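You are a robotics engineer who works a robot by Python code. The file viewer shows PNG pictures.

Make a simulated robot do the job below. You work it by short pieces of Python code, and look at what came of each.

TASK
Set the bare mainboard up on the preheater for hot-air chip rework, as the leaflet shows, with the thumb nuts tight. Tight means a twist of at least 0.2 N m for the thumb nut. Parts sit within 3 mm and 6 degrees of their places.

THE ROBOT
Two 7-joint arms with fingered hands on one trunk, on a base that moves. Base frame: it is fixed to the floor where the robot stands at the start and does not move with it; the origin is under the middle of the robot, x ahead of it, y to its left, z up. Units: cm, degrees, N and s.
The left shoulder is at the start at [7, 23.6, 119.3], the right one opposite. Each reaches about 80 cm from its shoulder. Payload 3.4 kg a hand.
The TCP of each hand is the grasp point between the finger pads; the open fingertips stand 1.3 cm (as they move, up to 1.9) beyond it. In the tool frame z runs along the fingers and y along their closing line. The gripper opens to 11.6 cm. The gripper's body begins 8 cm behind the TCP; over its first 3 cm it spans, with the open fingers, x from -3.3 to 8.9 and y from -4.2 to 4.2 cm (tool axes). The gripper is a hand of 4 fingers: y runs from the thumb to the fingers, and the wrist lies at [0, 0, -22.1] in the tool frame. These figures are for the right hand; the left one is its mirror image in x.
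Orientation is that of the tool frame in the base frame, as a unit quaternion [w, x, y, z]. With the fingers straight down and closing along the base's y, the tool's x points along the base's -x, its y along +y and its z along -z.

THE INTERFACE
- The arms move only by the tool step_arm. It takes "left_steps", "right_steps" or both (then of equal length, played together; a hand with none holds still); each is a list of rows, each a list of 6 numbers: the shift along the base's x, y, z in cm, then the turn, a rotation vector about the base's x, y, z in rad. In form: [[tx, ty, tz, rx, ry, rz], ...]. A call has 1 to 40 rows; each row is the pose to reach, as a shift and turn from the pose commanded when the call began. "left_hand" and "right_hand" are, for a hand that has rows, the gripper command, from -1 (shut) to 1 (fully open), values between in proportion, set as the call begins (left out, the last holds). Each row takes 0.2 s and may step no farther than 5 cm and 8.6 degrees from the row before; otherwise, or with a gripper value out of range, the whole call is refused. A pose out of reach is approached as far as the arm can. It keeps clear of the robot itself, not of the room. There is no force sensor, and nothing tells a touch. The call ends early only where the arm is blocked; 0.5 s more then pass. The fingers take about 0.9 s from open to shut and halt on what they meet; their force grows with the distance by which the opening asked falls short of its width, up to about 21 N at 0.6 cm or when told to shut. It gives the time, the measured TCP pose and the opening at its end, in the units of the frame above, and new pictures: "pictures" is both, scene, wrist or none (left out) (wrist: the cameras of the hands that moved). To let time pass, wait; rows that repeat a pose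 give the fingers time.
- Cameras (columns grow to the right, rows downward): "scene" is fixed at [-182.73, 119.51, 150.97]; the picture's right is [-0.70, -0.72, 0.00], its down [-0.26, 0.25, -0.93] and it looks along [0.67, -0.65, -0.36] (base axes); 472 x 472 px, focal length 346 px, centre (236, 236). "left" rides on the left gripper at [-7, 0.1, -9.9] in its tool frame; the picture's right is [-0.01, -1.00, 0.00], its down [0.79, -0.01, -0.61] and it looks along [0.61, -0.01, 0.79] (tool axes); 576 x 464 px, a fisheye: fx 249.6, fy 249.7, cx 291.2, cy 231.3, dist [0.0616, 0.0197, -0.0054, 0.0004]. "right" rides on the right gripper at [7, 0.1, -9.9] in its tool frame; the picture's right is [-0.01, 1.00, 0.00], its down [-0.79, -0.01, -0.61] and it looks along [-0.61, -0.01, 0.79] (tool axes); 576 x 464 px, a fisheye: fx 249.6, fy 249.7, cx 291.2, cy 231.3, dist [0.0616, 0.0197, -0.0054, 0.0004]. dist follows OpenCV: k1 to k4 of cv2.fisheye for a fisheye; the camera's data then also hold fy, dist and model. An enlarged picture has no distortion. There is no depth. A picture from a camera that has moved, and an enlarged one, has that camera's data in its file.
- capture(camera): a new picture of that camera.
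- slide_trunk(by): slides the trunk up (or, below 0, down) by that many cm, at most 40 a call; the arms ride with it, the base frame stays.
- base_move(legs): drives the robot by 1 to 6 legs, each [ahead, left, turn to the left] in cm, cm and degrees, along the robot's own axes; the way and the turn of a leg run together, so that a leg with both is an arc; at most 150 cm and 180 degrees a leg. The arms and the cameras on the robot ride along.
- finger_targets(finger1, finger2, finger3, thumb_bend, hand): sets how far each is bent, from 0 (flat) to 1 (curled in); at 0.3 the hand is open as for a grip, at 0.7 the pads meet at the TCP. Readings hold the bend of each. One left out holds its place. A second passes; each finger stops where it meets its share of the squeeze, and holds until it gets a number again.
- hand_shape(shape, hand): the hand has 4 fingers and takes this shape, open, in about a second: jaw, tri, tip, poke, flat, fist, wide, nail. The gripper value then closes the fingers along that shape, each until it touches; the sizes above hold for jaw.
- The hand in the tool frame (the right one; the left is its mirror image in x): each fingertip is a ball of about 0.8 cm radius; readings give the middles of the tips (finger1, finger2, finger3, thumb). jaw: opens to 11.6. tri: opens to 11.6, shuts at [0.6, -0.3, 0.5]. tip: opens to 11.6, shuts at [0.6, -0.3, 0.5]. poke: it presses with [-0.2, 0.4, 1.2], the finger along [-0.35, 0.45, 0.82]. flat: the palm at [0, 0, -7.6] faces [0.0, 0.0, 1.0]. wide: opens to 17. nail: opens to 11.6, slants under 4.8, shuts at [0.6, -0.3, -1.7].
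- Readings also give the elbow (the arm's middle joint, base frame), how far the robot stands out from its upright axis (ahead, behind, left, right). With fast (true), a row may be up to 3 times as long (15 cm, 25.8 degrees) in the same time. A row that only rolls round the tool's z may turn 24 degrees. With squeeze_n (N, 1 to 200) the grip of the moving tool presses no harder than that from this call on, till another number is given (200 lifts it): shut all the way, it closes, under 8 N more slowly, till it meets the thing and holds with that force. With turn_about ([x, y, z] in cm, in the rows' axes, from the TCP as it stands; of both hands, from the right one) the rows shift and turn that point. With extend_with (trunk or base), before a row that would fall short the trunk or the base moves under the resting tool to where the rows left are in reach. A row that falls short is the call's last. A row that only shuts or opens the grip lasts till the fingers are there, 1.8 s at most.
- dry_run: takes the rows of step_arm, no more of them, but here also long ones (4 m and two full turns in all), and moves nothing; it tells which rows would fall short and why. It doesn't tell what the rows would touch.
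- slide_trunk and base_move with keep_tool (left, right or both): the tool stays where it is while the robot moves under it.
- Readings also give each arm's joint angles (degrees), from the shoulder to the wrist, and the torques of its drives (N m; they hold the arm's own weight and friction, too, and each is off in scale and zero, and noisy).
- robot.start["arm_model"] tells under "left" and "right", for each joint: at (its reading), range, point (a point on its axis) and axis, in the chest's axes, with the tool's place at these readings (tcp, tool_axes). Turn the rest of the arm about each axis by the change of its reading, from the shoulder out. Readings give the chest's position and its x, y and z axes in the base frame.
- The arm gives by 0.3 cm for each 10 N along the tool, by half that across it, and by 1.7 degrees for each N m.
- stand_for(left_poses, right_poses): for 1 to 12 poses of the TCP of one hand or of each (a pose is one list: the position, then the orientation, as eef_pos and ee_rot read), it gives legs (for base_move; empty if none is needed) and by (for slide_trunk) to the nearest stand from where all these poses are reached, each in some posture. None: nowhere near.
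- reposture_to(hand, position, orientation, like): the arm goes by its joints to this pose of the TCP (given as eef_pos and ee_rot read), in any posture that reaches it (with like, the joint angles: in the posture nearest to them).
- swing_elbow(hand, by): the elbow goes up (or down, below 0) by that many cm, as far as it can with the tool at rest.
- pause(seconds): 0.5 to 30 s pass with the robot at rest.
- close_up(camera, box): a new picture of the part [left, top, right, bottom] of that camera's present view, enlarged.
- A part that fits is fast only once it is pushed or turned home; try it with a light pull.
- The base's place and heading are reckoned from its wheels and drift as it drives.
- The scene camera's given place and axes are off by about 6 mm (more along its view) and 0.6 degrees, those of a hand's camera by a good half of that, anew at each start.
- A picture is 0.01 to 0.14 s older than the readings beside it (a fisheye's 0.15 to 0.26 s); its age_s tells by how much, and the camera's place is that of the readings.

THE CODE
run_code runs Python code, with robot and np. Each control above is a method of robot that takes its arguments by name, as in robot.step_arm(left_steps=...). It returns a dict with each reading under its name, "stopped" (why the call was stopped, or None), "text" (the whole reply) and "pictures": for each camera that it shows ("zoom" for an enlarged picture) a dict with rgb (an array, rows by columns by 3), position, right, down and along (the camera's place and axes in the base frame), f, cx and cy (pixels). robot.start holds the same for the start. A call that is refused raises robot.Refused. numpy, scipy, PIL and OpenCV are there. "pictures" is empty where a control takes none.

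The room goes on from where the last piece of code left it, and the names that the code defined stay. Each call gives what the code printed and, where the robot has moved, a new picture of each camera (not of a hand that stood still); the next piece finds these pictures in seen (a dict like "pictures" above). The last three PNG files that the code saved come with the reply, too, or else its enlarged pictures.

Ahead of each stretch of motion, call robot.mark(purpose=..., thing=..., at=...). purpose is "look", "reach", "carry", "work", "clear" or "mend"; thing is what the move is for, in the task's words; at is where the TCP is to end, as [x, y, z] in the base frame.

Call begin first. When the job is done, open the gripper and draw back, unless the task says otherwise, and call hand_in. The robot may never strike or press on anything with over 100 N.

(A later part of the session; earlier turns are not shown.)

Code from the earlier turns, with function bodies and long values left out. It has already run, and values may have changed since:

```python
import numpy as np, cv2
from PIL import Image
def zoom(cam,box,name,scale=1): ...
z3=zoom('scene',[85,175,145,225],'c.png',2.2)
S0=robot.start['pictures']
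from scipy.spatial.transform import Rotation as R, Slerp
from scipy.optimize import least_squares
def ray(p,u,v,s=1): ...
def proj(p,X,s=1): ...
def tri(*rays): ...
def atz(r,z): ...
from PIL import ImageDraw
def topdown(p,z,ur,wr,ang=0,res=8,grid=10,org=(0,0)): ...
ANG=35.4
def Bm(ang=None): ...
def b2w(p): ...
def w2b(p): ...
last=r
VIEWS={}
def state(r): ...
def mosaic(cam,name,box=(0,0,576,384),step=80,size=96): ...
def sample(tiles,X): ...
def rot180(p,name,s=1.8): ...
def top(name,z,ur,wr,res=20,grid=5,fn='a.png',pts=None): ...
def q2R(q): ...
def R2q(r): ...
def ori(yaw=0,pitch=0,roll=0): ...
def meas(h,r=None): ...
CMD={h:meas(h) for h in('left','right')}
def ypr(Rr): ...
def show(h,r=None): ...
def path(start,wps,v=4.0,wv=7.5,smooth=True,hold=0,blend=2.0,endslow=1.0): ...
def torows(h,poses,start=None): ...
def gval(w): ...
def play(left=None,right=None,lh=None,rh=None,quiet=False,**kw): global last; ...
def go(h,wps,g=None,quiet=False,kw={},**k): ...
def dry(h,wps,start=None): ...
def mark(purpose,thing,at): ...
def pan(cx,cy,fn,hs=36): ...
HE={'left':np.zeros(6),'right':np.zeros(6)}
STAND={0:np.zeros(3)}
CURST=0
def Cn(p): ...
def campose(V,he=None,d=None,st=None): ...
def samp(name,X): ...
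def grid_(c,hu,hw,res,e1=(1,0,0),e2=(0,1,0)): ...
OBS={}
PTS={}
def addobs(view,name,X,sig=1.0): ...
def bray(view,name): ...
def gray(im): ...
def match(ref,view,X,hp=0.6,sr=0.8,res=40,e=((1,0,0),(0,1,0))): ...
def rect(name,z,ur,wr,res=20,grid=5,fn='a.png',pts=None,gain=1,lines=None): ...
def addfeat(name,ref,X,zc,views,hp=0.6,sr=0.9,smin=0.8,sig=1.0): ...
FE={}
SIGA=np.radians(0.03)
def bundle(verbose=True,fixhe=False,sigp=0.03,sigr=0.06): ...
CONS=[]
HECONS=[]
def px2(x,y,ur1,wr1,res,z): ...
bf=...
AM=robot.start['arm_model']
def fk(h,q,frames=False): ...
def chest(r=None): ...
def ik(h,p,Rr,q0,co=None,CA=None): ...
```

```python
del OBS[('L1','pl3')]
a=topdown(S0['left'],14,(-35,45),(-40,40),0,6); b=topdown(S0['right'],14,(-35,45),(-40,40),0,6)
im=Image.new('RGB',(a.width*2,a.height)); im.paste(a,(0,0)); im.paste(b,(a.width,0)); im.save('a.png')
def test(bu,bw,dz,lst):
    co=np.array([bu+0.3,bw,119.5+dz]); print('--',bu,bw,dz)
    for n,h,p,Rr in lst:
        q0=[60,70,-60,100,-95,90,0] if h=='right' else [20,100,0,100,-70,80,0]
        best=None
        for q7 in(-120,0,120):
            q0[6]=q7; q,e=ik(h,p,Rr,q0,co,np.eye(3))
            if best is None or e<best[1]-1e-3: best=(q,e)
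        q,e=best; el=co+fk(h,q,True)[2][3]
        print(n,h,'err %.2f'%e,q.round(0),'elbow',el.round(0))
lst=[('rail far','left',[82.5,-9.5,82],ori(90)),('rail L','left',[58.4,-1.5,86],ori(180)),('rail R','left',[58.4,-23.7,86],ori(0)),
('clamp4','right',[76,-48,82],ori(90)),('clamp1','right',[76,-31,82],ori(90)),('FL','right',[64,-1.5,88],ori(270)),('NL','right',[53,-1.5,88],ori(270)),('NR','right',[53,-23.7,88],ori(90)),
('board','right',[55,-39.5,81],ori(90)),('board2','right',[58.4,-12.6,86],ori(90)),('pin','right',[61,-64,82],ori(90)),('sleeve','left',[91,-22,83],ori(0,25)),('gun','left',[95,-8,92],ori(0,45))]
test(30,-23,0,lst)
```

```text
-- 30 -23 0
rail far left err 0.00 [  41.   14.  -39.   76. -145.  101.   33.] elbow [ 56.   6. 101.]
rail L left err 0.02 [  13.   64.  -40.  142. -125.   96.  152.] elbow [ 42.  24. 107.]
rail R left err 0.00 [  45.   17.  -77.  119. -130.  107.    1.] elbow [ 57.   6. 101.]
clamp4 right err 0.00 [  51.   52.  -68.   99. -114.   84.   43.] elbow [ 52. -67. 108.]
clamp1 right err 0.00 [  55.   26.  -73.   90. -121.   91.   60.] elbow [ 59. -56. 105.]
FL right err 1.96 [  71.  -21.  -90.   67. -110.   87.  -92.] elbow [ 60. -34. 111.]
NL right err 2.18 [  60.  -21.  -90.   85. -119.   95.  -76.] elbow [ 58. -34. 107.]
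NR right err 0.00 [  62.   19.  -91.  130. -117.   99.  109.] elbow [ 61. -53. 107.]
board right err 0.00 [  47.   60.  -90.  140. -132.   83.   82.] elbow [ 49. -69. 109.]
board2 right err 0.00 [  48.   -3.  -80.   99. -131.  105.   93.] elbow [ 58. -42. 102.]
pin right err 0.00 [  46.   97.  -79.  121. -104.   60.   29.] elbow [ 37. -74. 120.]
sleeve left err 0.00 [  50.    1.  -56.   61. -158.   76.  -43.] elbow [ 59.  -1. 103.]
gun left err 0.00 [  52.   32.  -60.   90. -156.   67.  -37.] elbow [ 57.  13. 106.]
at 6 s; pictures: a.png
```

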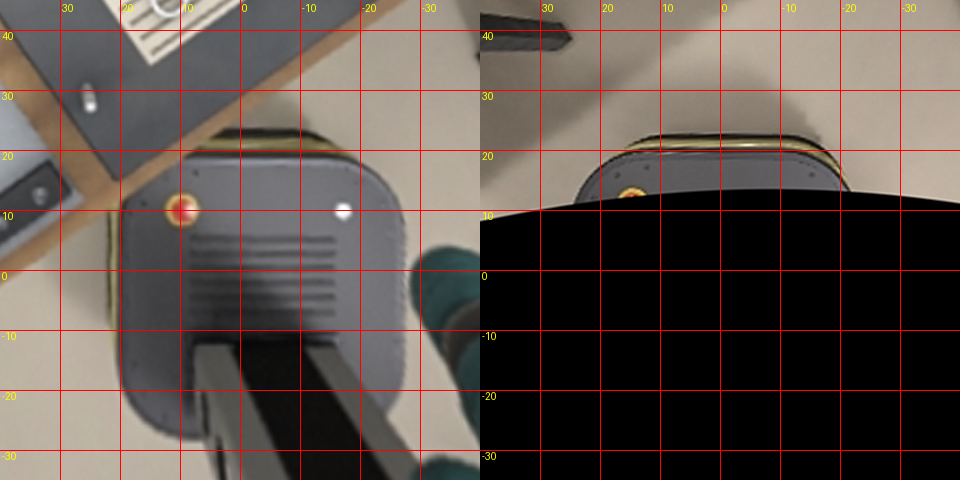

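```python
def clear(bu,bw,hd):
    out=[]
    for P in([49,1.7],[49,5.5],[50,-55],[22,-66],[0,-59]):
        d=R.from_euler('z',-hd,degrees=True).apply([P[0]-bu,P[1]-bw,0])[:2]; q=np.abs(d)-np.array([23.5,23.5])+9
        out.append(np.linalg.norm(np.maximum(q,0))+min(max(q),0)-9)
    return np.round(min(out),1)
def test2(bu,bw,hd,dz,lst):
    CA=R.from_euler('z',hd,degrees=True).as_matrix(); co=np.array([bu+0.3,bw,119.5+dz]); s=f'{bu},{bw},{hd},{dz} clr {clear(bu,bw,hd)}: '
    for n,h,p,Rr in lst:
        q0=[80,40,-60,90,-95,90,0] if h=='right' else [60,60,-40,90,-100,90,0]
        best=None
        for q7 in(-120,0,120):
            q0[6]=q7; q,e=ik(h,p,Rr,q0,co,CA)
            if best is None or e<best[1]-1e-3: best=(q,e)
        q,e=best; s+=f'{n}[e{e:.1f} q2={q[1]:.0f} q4={q[3]:.0f} q6={q[5]:.0f}] '
    print(s)
lst2=[('railfar','left',[82.5,-9.5,82],ori(90)),('railL','left',[58.4,-1.5,86],ori(180)),('FL','right',[64,-1.5,90],ori(180)),('NL','right',[53,-1.5,90],ori(180)),('board','right',[55,-39.5,81],ori(90)),('clamp','right',[76,-48,82],ori(90))]
for st in[(24,-18,0),(24,-18,8),(26,-21,8),(26,-21,14),(28,-22,10),(30,-23,10),(30,-24,15)]: test2(*st,0,lst2)
```

```text
24,-18,0,0 clr 2.7: railfar[e0.0 q2=2 q4=43 q6=89] railL[e0.0 q2=52 q4=128 q6=97] FL[e0.0 q2=-18 q4=62 q6=96] NL[e0.0 q2=-16 q4=85 q6=104] board[e0.0 q2=66 q4=131 q6=79] clamp[e0.0 q2=49 q4=80 q6=81] 
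24,-18,8,0 clr 4.1: railfar[e0.9 q2=-18 q4=11 q6=77] railL[e0.0 q2=40 q4=121 q6=100] FL[e0.0 q2=-7 q4=74 q6=99] NL[e0.0 q2=-6 q4=93 q6=94] board[e0.0 q2=79 q4=137 q6=72] clamp[e0.0 q2=63 q4=89 q6=77] 
26,-21,8,0 clr 3.4: railfar[e0.0 q2=-5 q4=37 q6=87] railL[e0.0 q2=48 q4=126 q6=98] FL[e0.0 q2=-13 q4=69 q6=98] NL[e0.0 q2=-15 q4=87 q6=106] board[e0.0 q2=73 q4=140 q6=77] clamp[e0.0 q2=64 q4=96 q6=77] 
26,-21,14,0 clr 4.5: railfar[e0.8 q2=-21 q4=11 q6=77] railL[e0.0 q2=40 q4=121 q6=99] FL[e0.0 q2=-5 q4=77 q6=100] NL[e0.0 q2=-6 q4=93 q6=94] board[e0.8 q2=80 q4=142 q6=73] clamp[e0.0 q2=75 q4=102 q6=72] 
28,-22,10,0 clr 2.5: railfar[e0.0 q2=-3 q4=47 q6=91] railL[e0.0 q2=49 q4=129 q6=98] FL[e0.0 q2=-12 q4=72 q6=99] NL[e0.0 q2=-15 q4=88 q6=107] board[e0.9 q2=26 q4=142 q6=108] clamp[e0.0 q2=69 q4=104 q6=75] 
30,-23,10,0 clr 1.7: railfar[e0.0 q2=2 q4=59 q6=95] railL[e0.0 q2=39 q4=134 q6=113] FL[e0.0 q2=-15 q4=73 q6=100] NL[e0.0 q2=-19 q4=87 q6=108] board[e1.8 q2=30 q4=142 q6=107] clamp[e0.0 q2=71 q4=109 q6=74] 
30,-24,15,0 clr 2.8: railfar[e0.0 q2=-5 q4=48 q6=91] railL[e0.0 q2=49 q4=129 q6=98] FL[e0.0 q2=-10 q4=76 q6=101] NL[e0.0 q2=-14 q4=88 q6=94] board[e2.9 q2=63 q4=142 q6=88] clamp[e0.0 q2=78 q4=113 q6=71]
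at 6 s; pictures: none, as the robot has not moved
```

```python
def base_to(bu,bw,hd):
    global last,CURST
    x,y,h=last['robot x, y, heading']; d=b2w([bu,bw,0])[:2]-np.array([x,y]); th=np.radians(ANG+hd-h)
    a=-np.radians(h)-th/2; v=np.array([[np.cos(a),-np.sin(a)],[np.sin(a),np.cos(a)]])@d/(np.sinc(th/2/np.pi))
    r=robot.base_move(legs=[[float(v[0]),float(v[1]),float(np.degrees(th))]]); last=r
    for k in CMD: CMD[k]=meas(k)
    CURST=max(STAND)+1; STAND[CURST]=np.zeros(3)
    x,y,h=r['robot x, y, heading']; print('base',w2b([x,y,0]),h-ANG,r['stopped']); return r
def shape(h,s):
    global last
    last=robot.hand_shape(shape=s,hand=h); print(h,s,last[h+'_fingertips'],last[h+'_bend'],last[h+'_gripper_width']); return last
mark('reach','red support pins',[76,-50,107])
r=base_to(26.5,-20.5,6)
shape('right','tip')
show('left');show('right')
```

```text
base [ 26.7  -20.46   0.  ] 6.300000000000004 None
right tip [[1.93, 6.58, 0.51], [-1.87, 6.58, 0.52], [-1.89, -6.61, 0.5], [1.91, -6.58, 0.49]] [0.3, 0.3, 0.3, 0.3] 11.56
t=8.7 left: p=[ 66.39  15.09 109.86] ypr=[ 6.18 -0.15 -0.07] dcmd=[-0.05  0.01  0.02] drot=[0. 0. 0.] w=11.6 q=[-20.4, 129.0, 25.6, 107.5, -55.2, 79.8, -59.9] tq=[8.55, 6.26, 4.61, -2.82, -0.05, 0.01, -0.09] stop=None
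t=8.7 right: p=[ 76.81 -50.08 107.16] ypr=[ 5.52 25.97  0.18] dcmd=[-0.05  0.01  0.03] drot=[0. 0. 0.] w=11.56 q=[74.6, 85.8, -59.8, 123.6, -98.8, 82.3, 128.2] tq=[7.46, 2.5, 6.33, -1.01, -0.11, -0.41, -0.11] stop=None
at 9 s; pictures: scene, right, left
```

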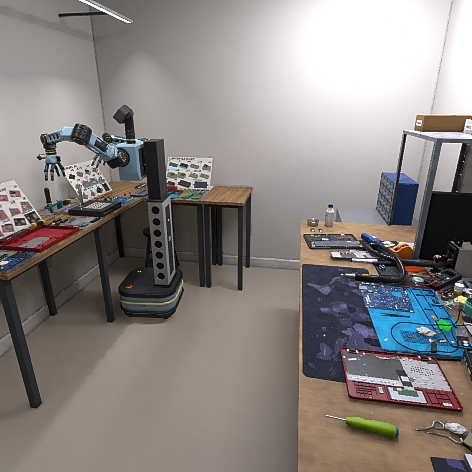

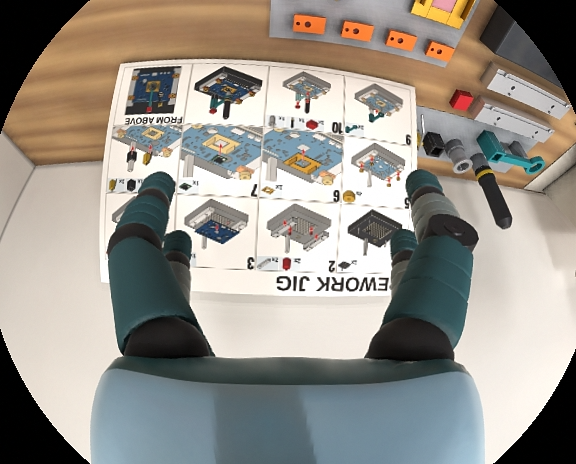

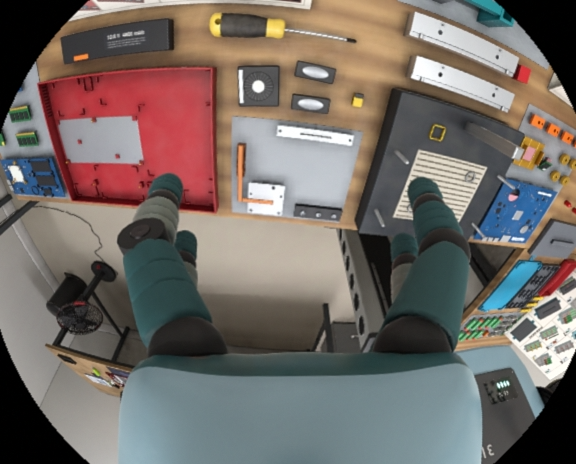

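```python
def newview(cam,name,box=None,step=80,size=96):
    full=robot.capture(camera=cam)['pictures'][cam]
    if box is not None: mosaic(cam,name,box=box,step=step,size=size)
    else: VIEWS[name]=dict(cam=cam,tiles=[],st=state(last))
    VIEWS[name].update(full=full,stand=CURST,d=np.zeros(6))
    return VIEWS[name]
newview('right','R3',(280,0,576,256)); newview('left','L2',(360,0,576,256))
o,C=campose(VIEWS['R1'])
pin1=tri((o,px2(785,768,100,-20,20,80.5)-o)/np.array([[1],[np.linalg.norm(px2(785,768,100,-20,20,80.5)-o)]]),(w2b(z3['position']),w2b(ray(z3,688,403,2.2)[1])))
print(pin1, atz((o,px2(785,768,100,-20,20,80.5)-o),82.4), atz((o,px2(916,794,100,-20,20,80.5)-o),82.4))
tg=([61.5,-59.5,93],ori(90))
mark('reach','red support pin',tg[0])
r=go('right',[tg],g=gval(4.0))
print(r['right_fingertips'],r['right_bend'])
```

```text
(array([ 61.99, -58.25,  81.26]), [0.58, 0.58]) [ 61.46 -57.84  82.4 ] [ 60.23 -64.04  82.4 ]
t=12.0 right: p=[ 61.36 -59.18  92.97] ypr=[89.83  0.31  0.16] dcmd=[-0.14  0.32 -0.03] drot=[ 0.31  0.16 -0.17] w=4.01 q=[60.4, 109.1, -74.6, 129.0, -90.4, 74.2, 27.5] tq=[3.1, 4.77, 5.08, -0.95, -0.05, -0.18, -0.12] stop=None
[[1.91, 2.73, 0.45], [-1.89, 2.83, 0.51], [-1.9, -2.75, 0.54], [1.88, -2.78, 0.39]] [0.56, 0.56, 0.56, 0.56]
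at 12 s; pictures: scene, right, 103_zoom.png, 104_zoom.png, 105_zoom.png
```

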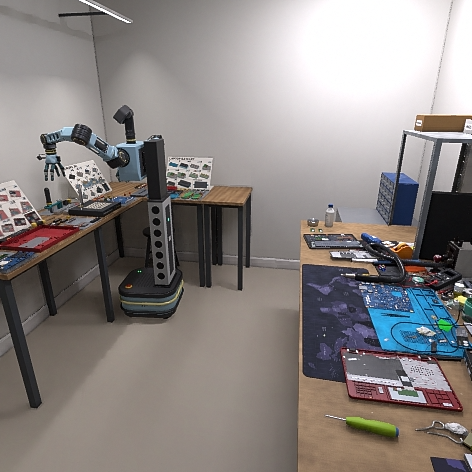

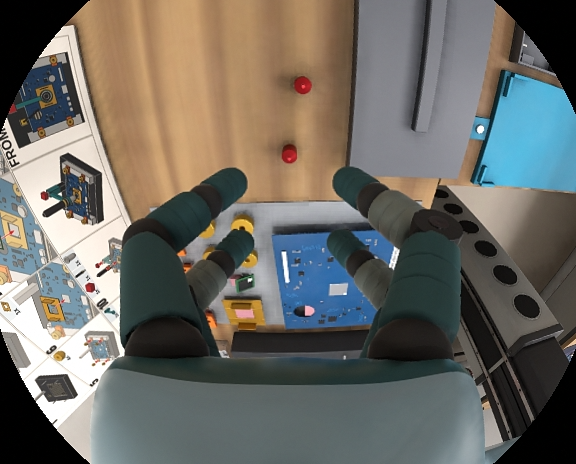

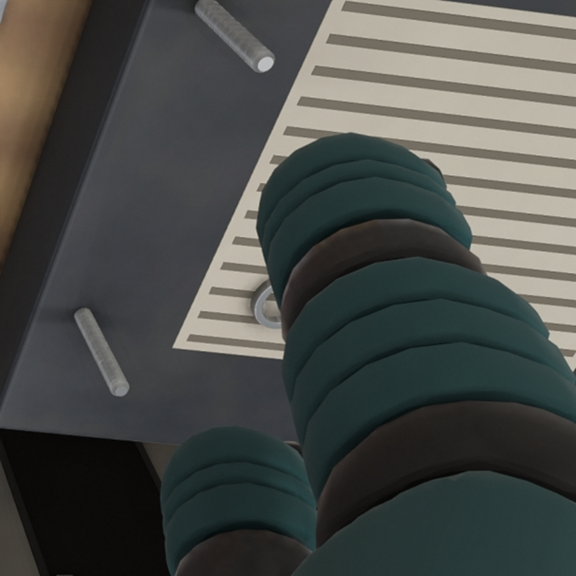

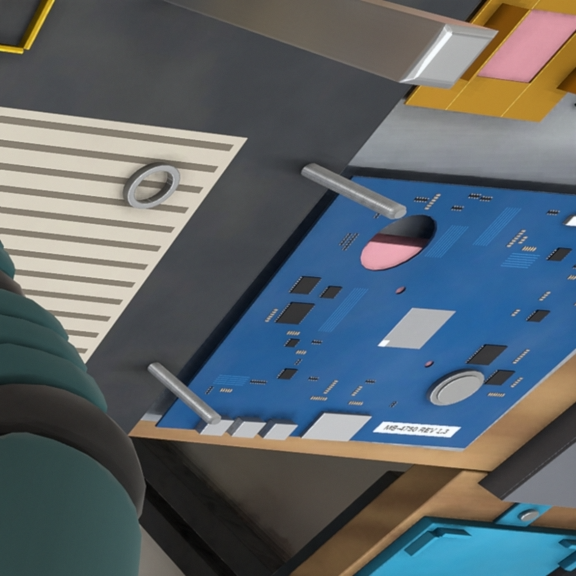

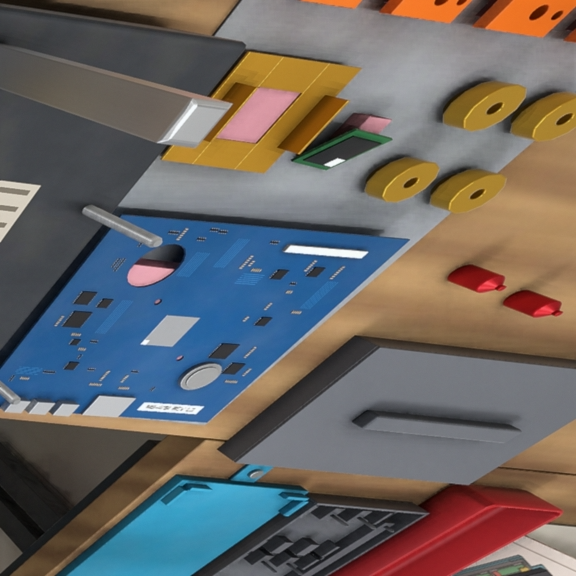

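```python
newview('right','R4',(200,40,440,340))
DEAD=set()
def automatch(view,sr=0.9,smin=0.85,names=None):
    got=0
    for n,(ref,hp,sig) in FE.items():
        if n in DEAD or n not in PTS or (names and n not in names) or ref==view: continue
        o,C=campose(VIEWS[view]); dc=(PTS[n]-o)@C
        if dc[2]/np.linalg.norm(dc)<0.35: continue
        Y=atz(bray(ref,n),PTS[n][2])
        Z,s=match(ref,view,Y,hp=hp,sr=sr)
        if Z is not None and s>smin: addobs(view,n,Z,sig); got+=1
        else: OBS.pop((view,n),None)
    print(view,'matched',got)
def prune(th=0.08):
    cnt={}
    for v,n in OBS: cnt[n]=cnt.get(n,0)+1
    for v,n in list(OBS):
        if cnt[n]<2 or n not in FE or FE[n][0]==v: continue
        o,d=bray(v,n); e=np.linalg.norm(np.cross(PTS[n]-o,d))
        if e>th*OBS[(v,n)][1]: print('prune',v,n,round(e,2),end='; '); del OBS[(v,n)]
for v in('R3','L2','R4'): automatch(v)
s=bundle(); prune(); 
rect('R4',80.2,(56,67),(-68,-54),70,grid=1,fn='a.png')
rect('R4',81.85,(46,76),(-53,-26),30,fn='b.png')
```

```text
R3 matched 6
L2 matched 20
R4 matched 12
left  [-0.08  0.18 -0.24 -0.17  0.07 -0.46] +- [0.18 0.13 0.18 0.14 0.12 0.15]
right [-0.23 -0.12 -0.19 -0.23  0.17 -0.  ] +- [0.08 0.13 0.1  0.11 0.14 0.11]
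stand 0 [-0.03 -0.19  0.11]
L1 29 rms 0.011 [ 0.01 -0.01 -0.01  0.03 -0.01  0.  ]
L2 20 rms 0.019 [-0.01  0.01  0.01 -0.03  0.01  0.01]
R1 32 rms 0.012 [ 0.01  0.01 -0.03  0.03  0.02  0.05]
R2 16 rms 0.014 [-0.02 -0.   -0.01 -0.02  0.04  0.01]
R3 6 rms 0.015 [ 0.01 -0.01  0.01 -0.01 -0.03  0.  ]
R4 12 rms 0.274 [ 0.   -0.    0.03  0.04 -0.01 -0.08]
worst [(('R4', 'bd22'), np.float64(0.94)), (('R4', 'mat1'), np.float64(0.11)), (('R2', 'mat1'), np.float64(0.04)), (('L2', 'cl0'), np.float64(0.04)), (('R4', 'bd4'), np.float64(0.04))]
prune R4 bd22 0.94;
at 12 s; pictures: a.png, b.png
```

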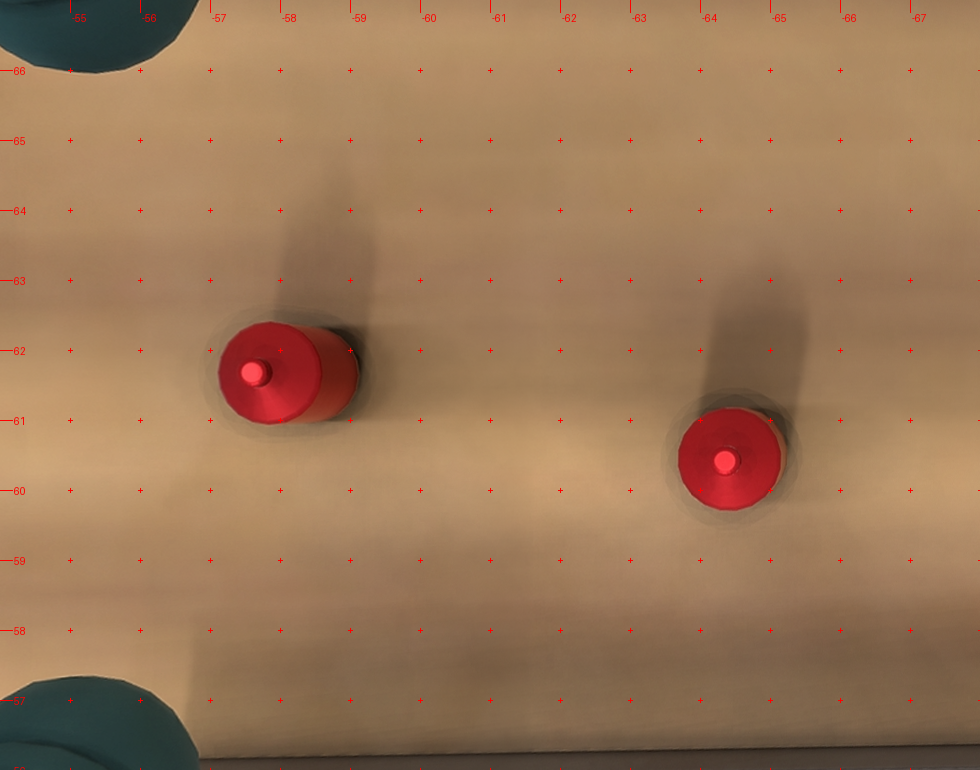

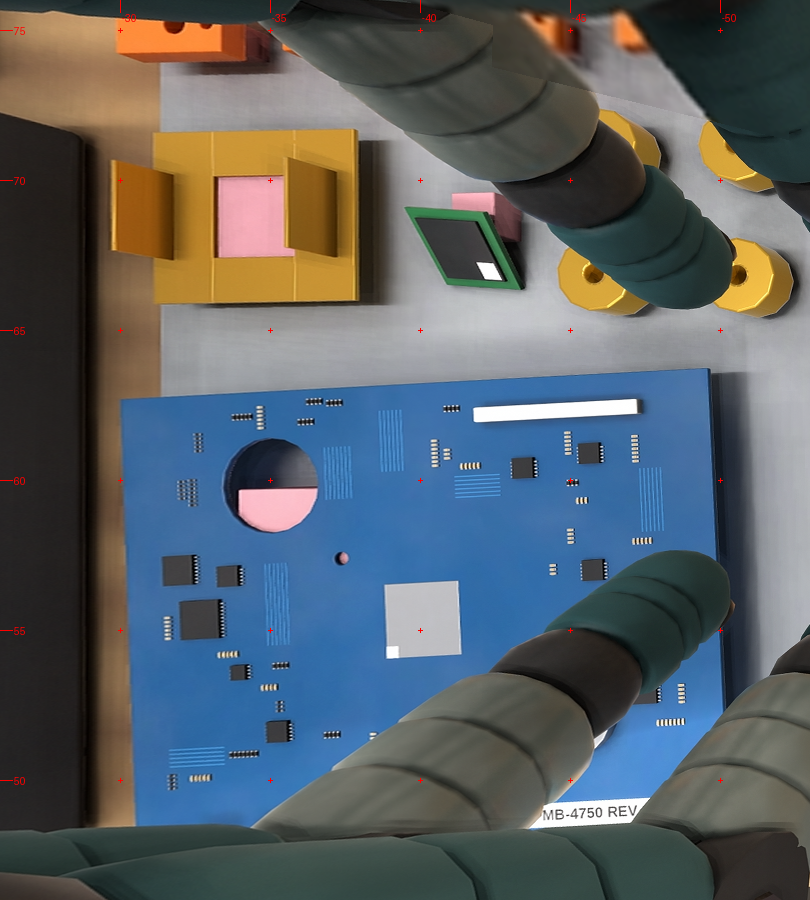

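```python
def rayto(view,X):
    o,C=campose(VIEWS[view]); d=np.asarray(X,float)-o; return o,d/np.linalg.norm(d)
DEAD|={'bd22','bd23','bd2','bd13','bd14','bd18'}
for k in list(OBS):
    if k[1] in DEAD: del OBS[k]
addobs('R4','pinA',px2(252,372,67,-54,70,80.2)); addobs('R4','pinB',px2(724,461,67,-54,70,80.2))
s=bundle()
print('board z',np.mean([PTS[f'bd{i}'][2] for i in(0,1,3,4,5,6,7,8,9,10,11,12,15,16,17)]),'mat',[PTS[f'mat{i}'] for i in range(4)],PTS['pl0'],PTS['pl1'],PTS['pl2'])
def multi(views,c,hs,res,fn='a.png',pts=None,lines=None,grid=1,gain=1):
    hs=np.broadcast_to(hs,2)
    ims=[rect(v,c[2],(c[0]-hs[0],c[0]+hs[0]),(c[1]-hs[1],c[1]+hs[1]),res,grid=grid,fn=None,pts=pts,lines=lines,gain=gain) for v in views]
    w,h=ims[0].size; nx=max(1,min(len(ims),1250//w)); ny=-(-len(ims)//nx)
    im=Image.new('RGB',(w*nx,h*ny))
    for i,a in enumerate(ims):
        ImageDraw.Draw(a).text((w-30,h-14),views[i],fill=(0,255,255)); im.paste(a,((i%nx)*w,(i//nx)*h))
    if fn: im.save(fn)
    return im
multi(['R1','R4','L2'],[61,-61,82.4],(2.5,5),60)
```

```text
left  [-0.09  0.18 -0.24 -0.17  0.07 -0.46] +- [0.18 0.13 0.18 0.14 0.12 0.15]
right [-0.23 -0.13 -0.19 -0.24  0.17 -0.  ] +- [0.08 0.13 0.1  0.11 0.14 0.11]
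stand 0 [-0.03 -0.19  0.11]
L1 28 rms 0.012 [ 0.01 -0.01 -0.01  0.03 -0.01  0.  ]
L2 19 rms 0.020 [-0.01  0.01  0.01 -0.03  0.01  0.01]
R1 31 rms 0.012 [ 0.01  0.01 -0.04  0.03  0.02  0.05]
R2 16 rms 0.014 [-0.02 -0.   -0.01 -0.02  0.04  0.01]
R3 6 rms 0.015 [ 0.01 -0.01  0.01 -0.01 -0.03  0.  ]
R4 11 rms 0.037 [ 0.   -0.    0.03  0.04 -0.01 -0.08]
worst [(('R4', 'mat1'), np.float64(0.11)), (('R2', 'mat1'), np.float64(0.04)), (('L2', 'cl0'), np.float64(0.04)), (('R4', 'bd4'), np.float64(0.03)), (('R1', 'mat1'), np.float64(0.03))]
board z 81.67060410743767 mat [array([ 78.16, -28.18,  80.15]), array([ 78.26, -52.53,  80.15]), array([ 46.52, -52.74,  80.07]), array([ 85.51, -29.52,  80.2 ])] [64.51 -5.29 84.48] [ 64.56 -20.23  84.42] [51.59 -5.31 84.43]
at 12 s; pictures: a.png
```

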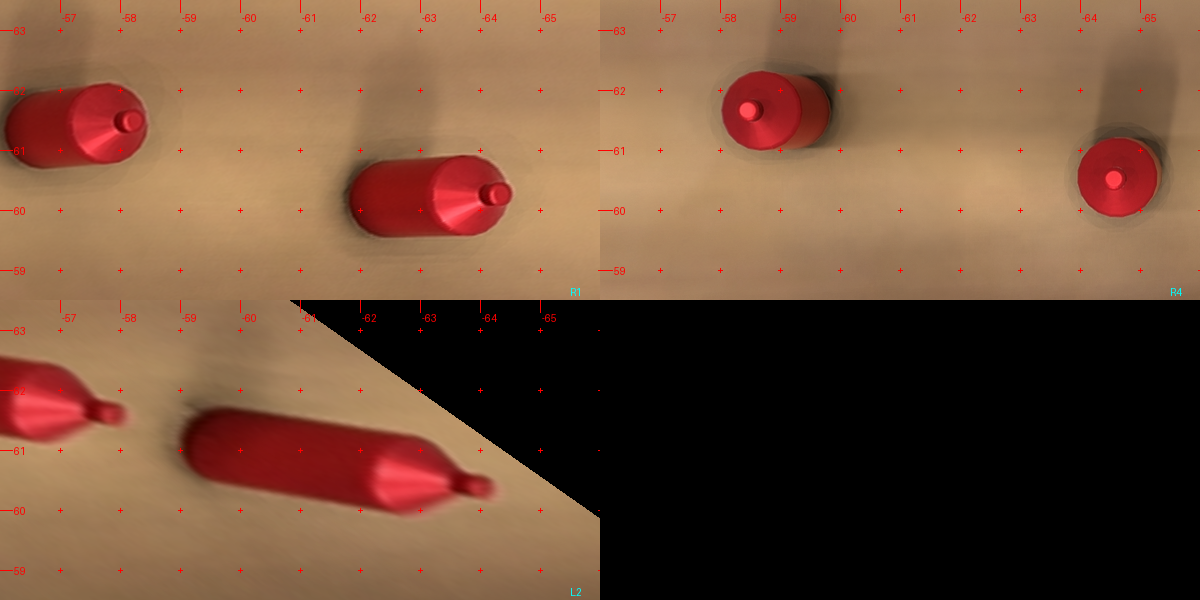

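```python
def mp(view,name,x,y,c,hs,res,off=(0,0),sig=1.0):
    hs=np.broadcast_to(hs,2); addobs(view,name,px2(x-off[0]+0.5,y-off[1]+0.5,c[0]+hs[0],c[1]+hs[1],res,c[2]),sig)
c=[61,-61,82.4]
mp('R1','pinA',131,121,c,(2.5,5),60);mp('R1','pinB',497,193,c,(2.5,5),60)
mp('R4','pinA',747,110,c,(2.5,5),60,(600,0));mp('R4','pinB',1113,178,c,(2.5,5),60,(600,0))
PTS['pinA']=tri(bray('R1','pinA'),bray('R4','pinA'))[0];PTS['pinB']=tri(bray('R1','pinB'),bray('R4','pinB'))[0]
s=bundle(sigp=0.05,sigr=0.15)
print(PTS['pinA'],PTS['pinB'])
print('board z',np.mean([PTS[f'bd{i}'][2] for i in(0,1,3,4,5,6,7,8,9,10,11,12,15,16,17)]),'mat',[PTS[f'mat{i}'] for i in range(4)],PTS['pl0'],PTS['pl1'],PTS['pl2'])
for n,V in VIEWS.items():
    p=V['full']; h=V['cam']; P,Rr=meas(h,V['st']); C=Bm().T@Cn(p); print(n,Rr.inv().apply(w2b(p['position'])-P),np.degrees((Rr.inv()*R.from_matrix(C)).as_rotvec()),V['st']['chest axes'][2])
```

```text
left  [-0.19  0.03 -0.23 -0.33  0.08 -0.44] +- [0.21 0.17 0.2  0.18 0.16 0.18]
right [-0.04 -0.07 -0.13 -0.12 -0.01 -0.01] +- [0.1  0.15 0.13 0.14 0.16 0.14]
stand 0 [ 0.05 -0.21  0.2 ]
L1 28 rms 0.010 [ 0.01 -0.01 -0.01  0.05  0.04 -0.02]
L2 19 rms 0.014 [-0.01  0.02  0.02 -0.01  0.02  0.09]
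R1 33 rms 0.010 [ 0.01  0.01 -0.07  0.1   0.1   0.15]
R2 16 rms 0.009 [-0.03 -0.   -0.02 -0.    0.14  0.1 ]
R3 6 rms 0.014 [ 0.01 -0.01  0.02 -0.05 -0.1   0.15]
R4 13 rms 0.010 [-0.   -0.    0.06  0.17 -0.15 -0.4 ]
worst [(('R1', 'mat1'), np.float64(0.04)), (('L2', 'cl0'), np.float64(0.03)), (('R4', 'mat1'), np.float64(0.03)), (('R2', 'mat1'), np.float64(0.02)), (('L2', 'cl1'), np.float64(0.02))]
[ 61.62 -58.26  82.13] [ 60.43 -64.44  82.11]
board z 81.66649459947078 mat [array([ 78.21, -28.05,  80.07]), array([ 78.36, -52.41,  80.05]), array([ 46.62, -52.65,  80.1 ]), array([ 85.54, -29.38,  80.1 ])] [64.55 -5.21 84.41] [ 64.61 -20.13  84.38] [51.64 -5.24 84.41]
R1 [ 6.99  0.14 -9.9 ] [-29.33 -29.4   86.95] [0.0013, 0.0019, 1.0]
L1 [-7.14 -0.   -9.84] [-29.01  29.33 -87.01] [0.0013, 0.0019, 1.0]
R2 [ 7.02  0.05 -9.8 ] [-29.29 -29.21  86.95] [0.0018, 0.001, 1.0]
R3 [ 7.22  0.15 -9.72] [-29.11 -29.35  87.03] [0.0016, 0.0011, 1.0]
L2 [-6.96 -0.18 -9.88] [-29.14  29.38 -87.11] [0.0016, 0.0011, 1.0]
R4 [ 7.04  0.06 -9.85] [-29.11 -29.3   86.97] [0.0015, 0.0008, 1.0]
at 12 s; pictures: none, as the robot has not moved
```

```python
r=robot.capture(camera='right'); print(r.keys()); print(r['text']); print({k:v for k,v in r['pictures']['right'].items() if k!='rgb'})
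print(last['right_eef_pos'],last['right_ee_rot'],VIEWS['R4']['full']['position'],VIEWS['R4']['tiles'][0]['position'],VIEWS['R4']['tiles'][-1]['position'],seen['right']['position'])
for n,V in VIEWS.items():
    h=V['cam']; co,CA=chest(V['st']); P,A=fk(h,V['st'][h+'_joint angles']); P=co+CA@P; A=CA@A; p=V['full']; C=Bm().T@Cn(p); Pm,Rm=meas(h,V['st'])
    print(n,'cam in FK tool',A.T@(w2b(p['position'])-P),np.degrees(R.from_matrix(A.T@C).as_rotvec()),'| tcp-FK',Pm-P,np.degrees((Rm*R.from_matrix(A).inv()).as_rotvec()), np.array(V['tiles'][0]['position'])-p['position'])
Image.fromarray(r['pictures']['right']['rgb']).resize((144,116)).save('a.png')
```

```text
dict_keys(['stopped', 'text', 'taken', 'pictures'])
taken
{'position': array([ 88.36, -18.5 , 102.78]), 'right': array([-0.82, -0.57,  0.  ]), 'down': array([-0.45,  0.65,  0.61]), 'along': array([-0.35,  0.5 , -0.79]), 'f': 249.6, 'cx': 291.2, 'cy': 231.3, 'fy': 249.7, 'dist': array([ 0.06,  0.02, -0.01,  0.  ]), 'model': 'fisheye', 'age_s': 0.242}
[84.3, -12.69, 92.97] [0.0, 0.888, -0.46, -0.003] [ 88.36 -18.5  102.78] [ 88.36 -18.5  102.78] [ 88.36 -18.5  102.78] [ 88.36 -18.5  102.78]
R1 cam in FK tool [ 6.65  0.23 -9.66] [-29.05 -29.31  87.  ] | tcp-FK [ 0.3   0.07 -0.27] [-0.12  0.24 -0.04] [0. 0. 0.]
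L1 cam in FK tool [-7.47  0.24 -9.7 ] [-29.11  29.64 -87.01] | tcp-FK [ 0.29  0.22 -0.11] [-0.11  0.25  0.08] [0. 0. 0.]
R2 cam in FK tool [ 6.8   0.31 -9.53] [-29.06 -29.46  87.02] | tcp-FK [ 0.31  0.19 -0.14] [-0.16 -0.01 -0.26] [0. 0. 0.]
R3 cam in FK tool [ 6.87  0.09 -9.57] [-28.95 -29.12  87.07] | tcp-FK [ 0.36 -0.02 -0.03] [0.01 0.25 0.03] [0. 0. 0.]
L2 cam in FK tool [-7.31 -0.04 -9.71] [-29.18  29.69 -87.  ] | tcp-FK [ 0.29  0.14 -0.14] [-0.2   0.21 -0.01] [0. 0. 0.]
R4 cam in FK tool [ 6.78 -0.2  -9.85] [-29.12 -29.22  87.04] | tcp-FK [ 0.26  0.24 -0.01] [-0.06  0.08 -0.04] [0. 0. 0.]
at 12 s; pictures: a.png
```

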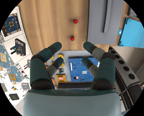

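```python
for n,V in VIEWS.items(): print(n,V['st']['robot x, y, heading'],V['st']['chest position'],V['st']['chest axes'][0])
for sp,sr_ in[(0.15,0.05),(0.02,0.25),(0.08,0.12)]:
    s=bundle(sigp=sp,sigr=sr_); print('cost',s.cost,PTS['pinA'],PTS['pinB'])
```

```text
R1 [31.57, -6.68, 35.9] [31.85, -6.36, 119.37] [0.8093, 0.5874, -0.0022]
L1 [31.57, -6.68, 35.9] [31.85, -6.36, 119.37] [0.8093, 0.5874, -0.0022]
R2 [31.58, -6.68, 35.9] [31.94, -6.5, 119.78] [0.8093, 0.5874, -0.002]
R3 [33.61, -1.21, 41.7] [33.78, -1.06, 119.69] [0.7482, 0.6634, -0.0019]
L2 [33.61, -1.21, 41.7] [33.78, -1.06, 119.69] [0.7482, 0.6634, -0.0019]
R4 [33.61, -1.21, 41.7] [33.84, -1.12, 119.62] [0.7482, 0.6634, -0.0016]
left  [-0.03  0.   -0.16 -0.24  0.04 -0.36] +- [0.26 0.21 0.22 0.14 0.14 0.16]
right [-0.15 -0.12 -0.13 -0.08  0.02  0.04] +- [0.14 0.18 0.16 0.12 0.15 0.14]
stand 0 [-0.02 -0.17  0.22]
L1 28 rms 0.011 [ 0.04 -0.02 -0.04  0.01  0.01 -0.04]
L2 19 rms 0.015 [-0.02  0.03  0.07 -0.   -0.01  0.05]
R1 33 rms 0.039 [ 0.04  0.02 -0.11  0.    0.01  0.04]
R2 16 rms 0.010 [-0.08 -0.02 -0.09 -0.   -0.    0.01]
R3 6 rms 0.020 [ 0.01 -0.03  0.03 -0.01 -0.    0.03]
R4 13 rms 0.016 [ 0.02  0.01  0.14  0.01 -0.01 -0.08]
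worst [(('R1', 'pinB'), np.float64(0.17)), (('R1', 'pinA'), np.float64(0.13)), (('L2', 'mat1'), np.float64(0.04)), (('R1', 'mat1'), np.float64(0.03)), (('R4', 'bd20'), np.float64(0.03))]
cost 24.891929675949598 [ 61.64 -58.33  82.1 ] [ 60.47 -64.52  82.04]
left  [-0.19  0.09 -0.3  -0.31  0.02 -0.45] +- [0.21 0.16 0.2  0.22 0.19 0.2 ]
right [ 0.02 -0.07 -0.1  -0.14  0.03  0.01] +- [0.1  0.14 0.14 0.17 0.18 0.16]
stand 0 [ 0.1  -0.22  0.14]
L1 28 rms 0.008 [ 0.   -0.   -0.    0.11  0.12  0.06]
L2 19 rms 0.014 [-0.    0.    0.    0.01  0.04  0.13]
R1 33 rms 0.008 [ 0.    0.   -0.01  0.16  0.17  0.19]
R2 16 rms 0.008 [-0.    0.   -0.    0.06  0.25  0.15]
R3 6 rms 0.011 [ 0.   -0.    0.   -0.03 -0.11  0.18]
R4 13 rms 0.007 [ 0.   -0.    0.01  0.39 -0.31 -0.48]
worst [(('L2', 'cl0'), np.float64(0.03)), (('R1', 'mat1'), np.float64(0.03)), (('L2', 'cl1'), np.float64(0.02)), (('R4', 'mat1'), np.float64(0.02)), (('L1', 'bd20'), np.float64(0.02))]
cost 12.612188270067264 [ 61.62 -58.16  82.12] [ 60.42 -64.33  82.09]
left  [-0.13 -0.02 -0.18 -0.33  0.11 -0.41] +- [0.23 0.18 0.21 0.17 0.15 0.18]
right [-0.07 -0.07 -0.12 -0.08 -0.04 -0.01] +- [0.11 0.16 0.14 0.13 0.16 0.14]
stand 0 [ 0.03 -0.2   0.26]
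L1 28 rms 0.011 [ 0.04 -0.02 -0.02  0.03  0.03 -0.05]
L2 19 rms 0.014 [-0.03  0.02  0.03 -0.01  0.01  0.1 ]
R1 33 rms 0.012 [ 0.02  0.02 -0.1   0.05  0.06  0.12]
R2 16 rms 0.008 [-0.06 -0.   -0.04 -0.01  0.07  0.07]
R3 6 rms 0.018 [ 0.03 -0.02  0.03 -0.05 -0.06  0.14]
R4 13 rms 0.008 [-0.   -0.    0.11  0.09 -0.09 -0.34]
worst [(('R1', 'mat1'), np.float64(0.04)), (('R1', 'pinB'), np.float64(0.03)), (('L2', 'cl0'), np.float64(0.03)), (('R1', 'pinA'), np.float64(0.03)), (('L1', 'cl3'), np.float64(0.02))]
cost 18.282995497748903 [ 61.63 -58.3   82.14] [ 60.44 -64.48  82.12]
at 12 s; pictures: none, as the robot has not moved
```

```python
def pause(t=0.5):
    global last
    last=robot.pause(seconds=t); return last
pause(); show('right')
newview('right','R5',(200,40,440,340))
print(VIEWS['R5']['full']['position'],VIEWS['R4']['full']['position'],np.degrees(R.from_matrix(Cn(VIEWS['R5']['full'])@Cn(VIEWS['R4']['full']).T).as_rotvec()))
for i in(0,1,4,7):
    a,b=gray(VIEWS['R4']['tiles'][i]['rgb']),gray(VIEWS['R5']['tiles'][i]['rgb']); print(cv2.phaseCorrelate(a,b),VIEWS['R5']['tiles'][i]['f'])
Image.fromarray(VIEWS['R5']['full']['rgb']).resize((144,116)).save('a.png')
```

```text
t=12.5 right: p=[ 61.37 -59.19  92.97] ypr=[89.83  0.31  0.16] dcmd=[-0.13  0.31 -0.03] drot=[ 0.31  0.16 -0.17] w=4.01 q=[60.4, 109.0, -74.5, 129.0, -90.4, 74.2, 27.5] tq=[3.7, 4.41, 5.52, -0.7, 0.06, -0.12, -0.09] stop=None
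[ 88.36 -18.5  102.78] [ 88.36 -18.5  102.78] [-0.02 -0.01 -0.02]
((-6.134173356921167, 11.627409549060587), 0.6314822220140033) 1044.5
((-6.299323746538732, 11.820507703147484), 0.7107144255467035) 1055.5
((-0.002125056520412727, 0.009099890926165699), 0.6246916585498385) 1353.5
((-0.08315745567153954, -0.04371130136365764), 0.3413247416416804) 1427.4
at 12 s; pictures: scene, a.png
```

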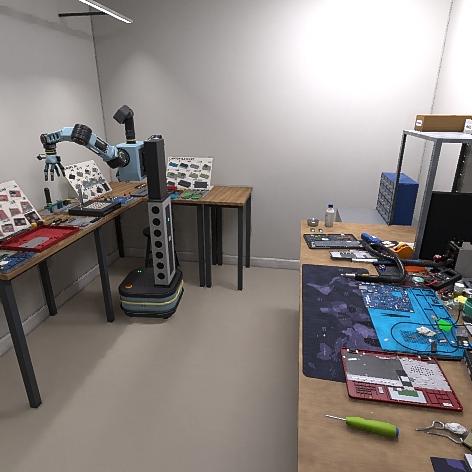

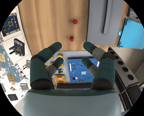

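```python
VIEWS['R4']['loose']=8;VIEWS['R2']['loose']=5;VIEWS['R1']['loose']=2;VIEWS['L1']['loose']=2
automatch('R5')
def blobpick(view,name,X,hs=0.5,res=100,fn=None,chan=lambda a:a[...,0].astype(float),th=0.75,sig=1.0,add=True):
    g=grid_(X,hs,hs,res); a=cv2.GaussianBlur(chan(samp(view,g)).astype(np.float32),(0,0),1.5)
    m=(a>np.median(a)+(a.max()-np.median(a))*th).astype(np.uint8); n,lab=cv2.connectedComponents(m); m=lab==lab.ravel()[a.argmax()]
    Y=g[m].mean(0)
    if add: addobs(view,name,Y,sig)
    return Y,round(2*np.sqrt(m.sum()/np.pi)/res,2)
print(blobpick('R5','pinA',PTS['pinA'],th=0.6),blobpick('R5','pinB',PTS['pinB'],th=0.6))
s=bundle(sigp=0.04,sigr=0.08); print('cost',s.cost,PTS['pinA'],PTS['pinB'])
print('board z',np.mean([PTS[f'bd{i}'][2] for i in(0,1,3,4,5,6,7,8,9,10,11,12,15,16,17)]),'mat',[PTS[f'mat{i}'] for i in range(4)],PTS['pl0'],PTS['pl1'],PTS['pl2'])
def circ(c,r,n=40): 
    t=np.linspace(0,2*np.pi,n+1); return np.asarray(c,float)+r*np.stack([np.cos(t),np.sin(t),0*t],1)
G=(0,255,0);Y_=(255,255,0);CY=(0,255,255)
L=[]
for n in('pinA','pinB'):
    for z in(79.95,81.5): L.append((circ([*PTS[n][:2],z],0.65),G))
multi(['R1','R5'],[61,-61,82.1],(2.5,5),120,lines=L)
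```

```text
R5 matched 11
(array([ 61.75, -58.17,  82.14]), np.float64(0.27)) (array([ 60.49, -64.37,  82.12]), np.float64(0.27))
left  [-0.01 -0.14 -0.22 -0.23  0.09 -0.26] +- [0.23 0.19 0.21 0.16 0.15 0.17]
right [ 0.06  0.02 -0.01 -0.08  0.03 -0.14] +- [0.1  0.16 0.13 0.12 0.17 0.14]
stand 0 [ 0.03 -0.15  0.01]
L1 28 rms 0.008 [-0.   -0.02 -0.03  0.07  0.08  0.06]
L2 19 rms 0.011 [ 0.    0.    0.01 -0.01 -0.01 -0.  ]
R1 33 rms 0.005 [ 0.01  0.   -0.08 -0.    0.02 -0.04]
R2 16 rms 0.004 [-0.05  0.07 -0.03  0.    0.05 -0.02]
R3 6 rms 0.009 [-0.   -0.    0.01  0.01 -0.    0.  ]
R4 13 rms 0.003 [-0.09  0.06  0.17  0.21 -0.43 -0.86]
R5 13 rms 0.003 [ 0.   -0.    0.01  0.01 -0.    0.03]
worst [(('L2', 'bd21'), np.float64(0.02)), (('L1', 'bd20'), np.float64(0.02)), (('L2', 'mat1'), np.float64(0.02)), (('L2', 'cl0'), np.float64(0.02)), (('L1', 'bd21'), np.float64(0.02))]
cost 6.120956782515065 [ 61.61 -58.09  82.29] [ 60.38 -64.24  82.28]
board z 81.80260472254571 mat [array([ 78.24, -28.09,  80.22]), array([ 78.32, -52.32,  80.25]), array([ 46.7 , -52.44,  80.24]), array([ 85.53, -29.44,  80.25])] [64.75 -5.3  84.47] [ 64.76 -20.14  84.48] [51.91 -5.27 84.45]
at 12 s; pictures: a.png
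```

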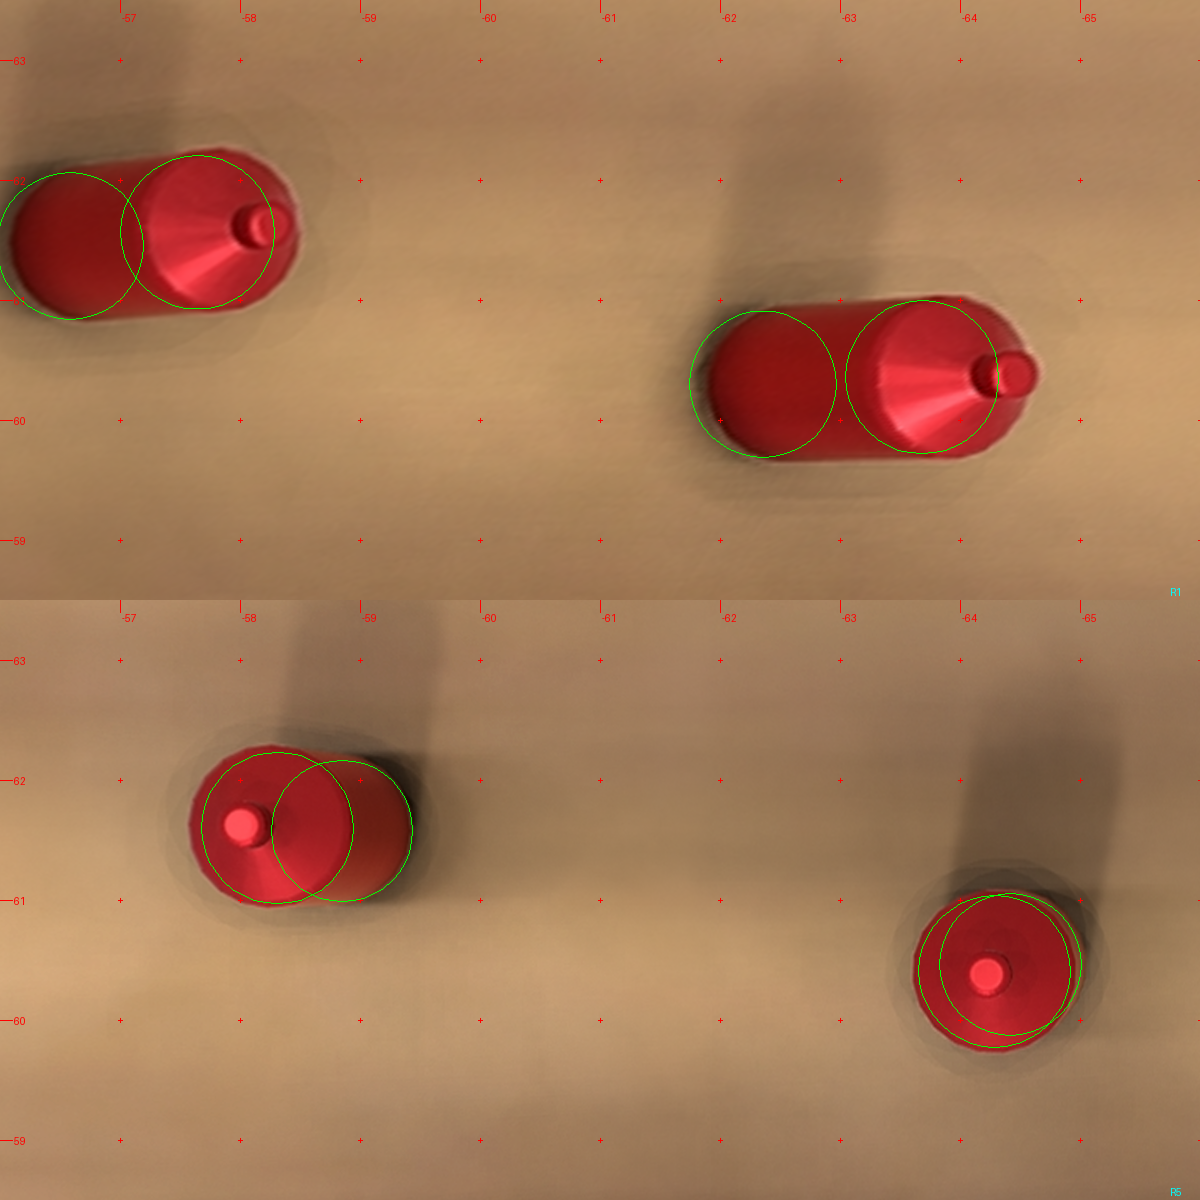

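```python
MOUNT={'right':(np.array([7.03,0.09,-9.86]),R.from_rotvec(np.radians([-29.2,-29.3,86.97]))),'left':(np.array([-7.0,0.0,-9.87]),R.from_rotvec(np.radians([-29.08,29.35,-87.06])))}
MS={'left':[],'right':[]}
def toolof(h,p):
    C=R.from_matrix(Bm().T@Cn(p)); Rr=C*MOUNT[h][1].inv(); return w2b(p['position'])-Rr.apply(MOUNT[h][0]),Rr
def now(h):
    p=robot.capture(camera=h)['pictures'][h]; P,Rr=meas(h)
    MS[h].append(np.r_[Rr.inv().apply(w2b(p['position'])-P),np.degrees((Rr.inv()*R.from_matrix(Bm().T@Cn(p))).as_rotvec())])
    return toolof(h,p)
def sync(h,pr=True):
    P,Rr=now(h)
    if pr: print('sync',h,P,ypr(Rr),'d',P-CMD[h][0],np.degrees((Rr*CMD[h][1].inv()).as_rotvec()),'vs reading',P-meas(h)[0])
    CMD[h]=(P,Rr); return P,Rr
def grip(h,g,n=None,rows=1):
    kw={} if n is None else {'squeeze_n':n}
    r=play(**{h:[CMD[h]]*rows,h[0]+'h':g},quiet=True,**kw); print('grip',r[h+'_gripper_width'],r[h+'_fingertips'],r[h+'_bend'],r['stopped']); return r
PIN={'right':np.array([1.9,0,0.5]),'left':np.array([-1.9,0,0.5])}
def tcp_for(X,Rr,off): return np.asarray(X,float)-Rr.apply(off)
sync('right')
O=ori(90); pg=tcp_for([61.61,-58.09,81.38],O,PIN['right'])
mark('reach','red support pin',pg)
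r=go('right',[(pg+[0,0,4],O),(pg,O)],v=3,endslow=1.5,hold=1)
print(now('right')[0]-pg)
def lookz(cam,X,hs=2.5,fn='a.png',scale=1.6,flip=None):
    p=robot.capture(camera=cam)['pictures'][cam]; Xw=b2w(X); uv=proj(p,Xw); s=max(hs/np.linalg.norm(Xw-p['position'])*p['f'],20)
    W,H=p['rgb'].shape[1],p['rgb'].shape[0]; s=min(s,H/2-1); x=float(np.clip(uv[0],s,W-s));y=float(np.clip(uv[1],s,H-s))
    z=robot.close_up(camera=cam,box=[x-s,y-s,x+s,y+s])['pictures']['zoom']
    im=Image.fromarray(z['rgb']); im=im.resize((int(im.width*scale),int(im.height*scale)),Image.LANCZOS)
    if fn: im.save(fn)
    return z
z=lookz('right',[61.61,-58.09,81.38],4)
```

```text
sync right [ 61.41 -59.2   92.95] [89.8   0.23  0.11] d [-0.09  0.3  -0.05] [ 0.23  0.1  -0.2 ] vs reading [ 0.04 -0.   -0.02]
t=14.2 right: p=[ 61.35 -56.49  81.83] ypr=[90.34 -0.15 -0.21] dcmd=[-0.26 -0.3  -0.05] drot=[-0.15 -0.21  0.34] w=4.02 q=[49.8, 96.0, -83.6, 123.9, -107.3, 60.1, 38.7] tq=[4.04, 5.64, 4.87, 0.13, -0.01, -0.19, -0.1] stop=None
[ 0.04 -0.06  0.1 ]
at 14 s; pictures: scene, right, a.png
```

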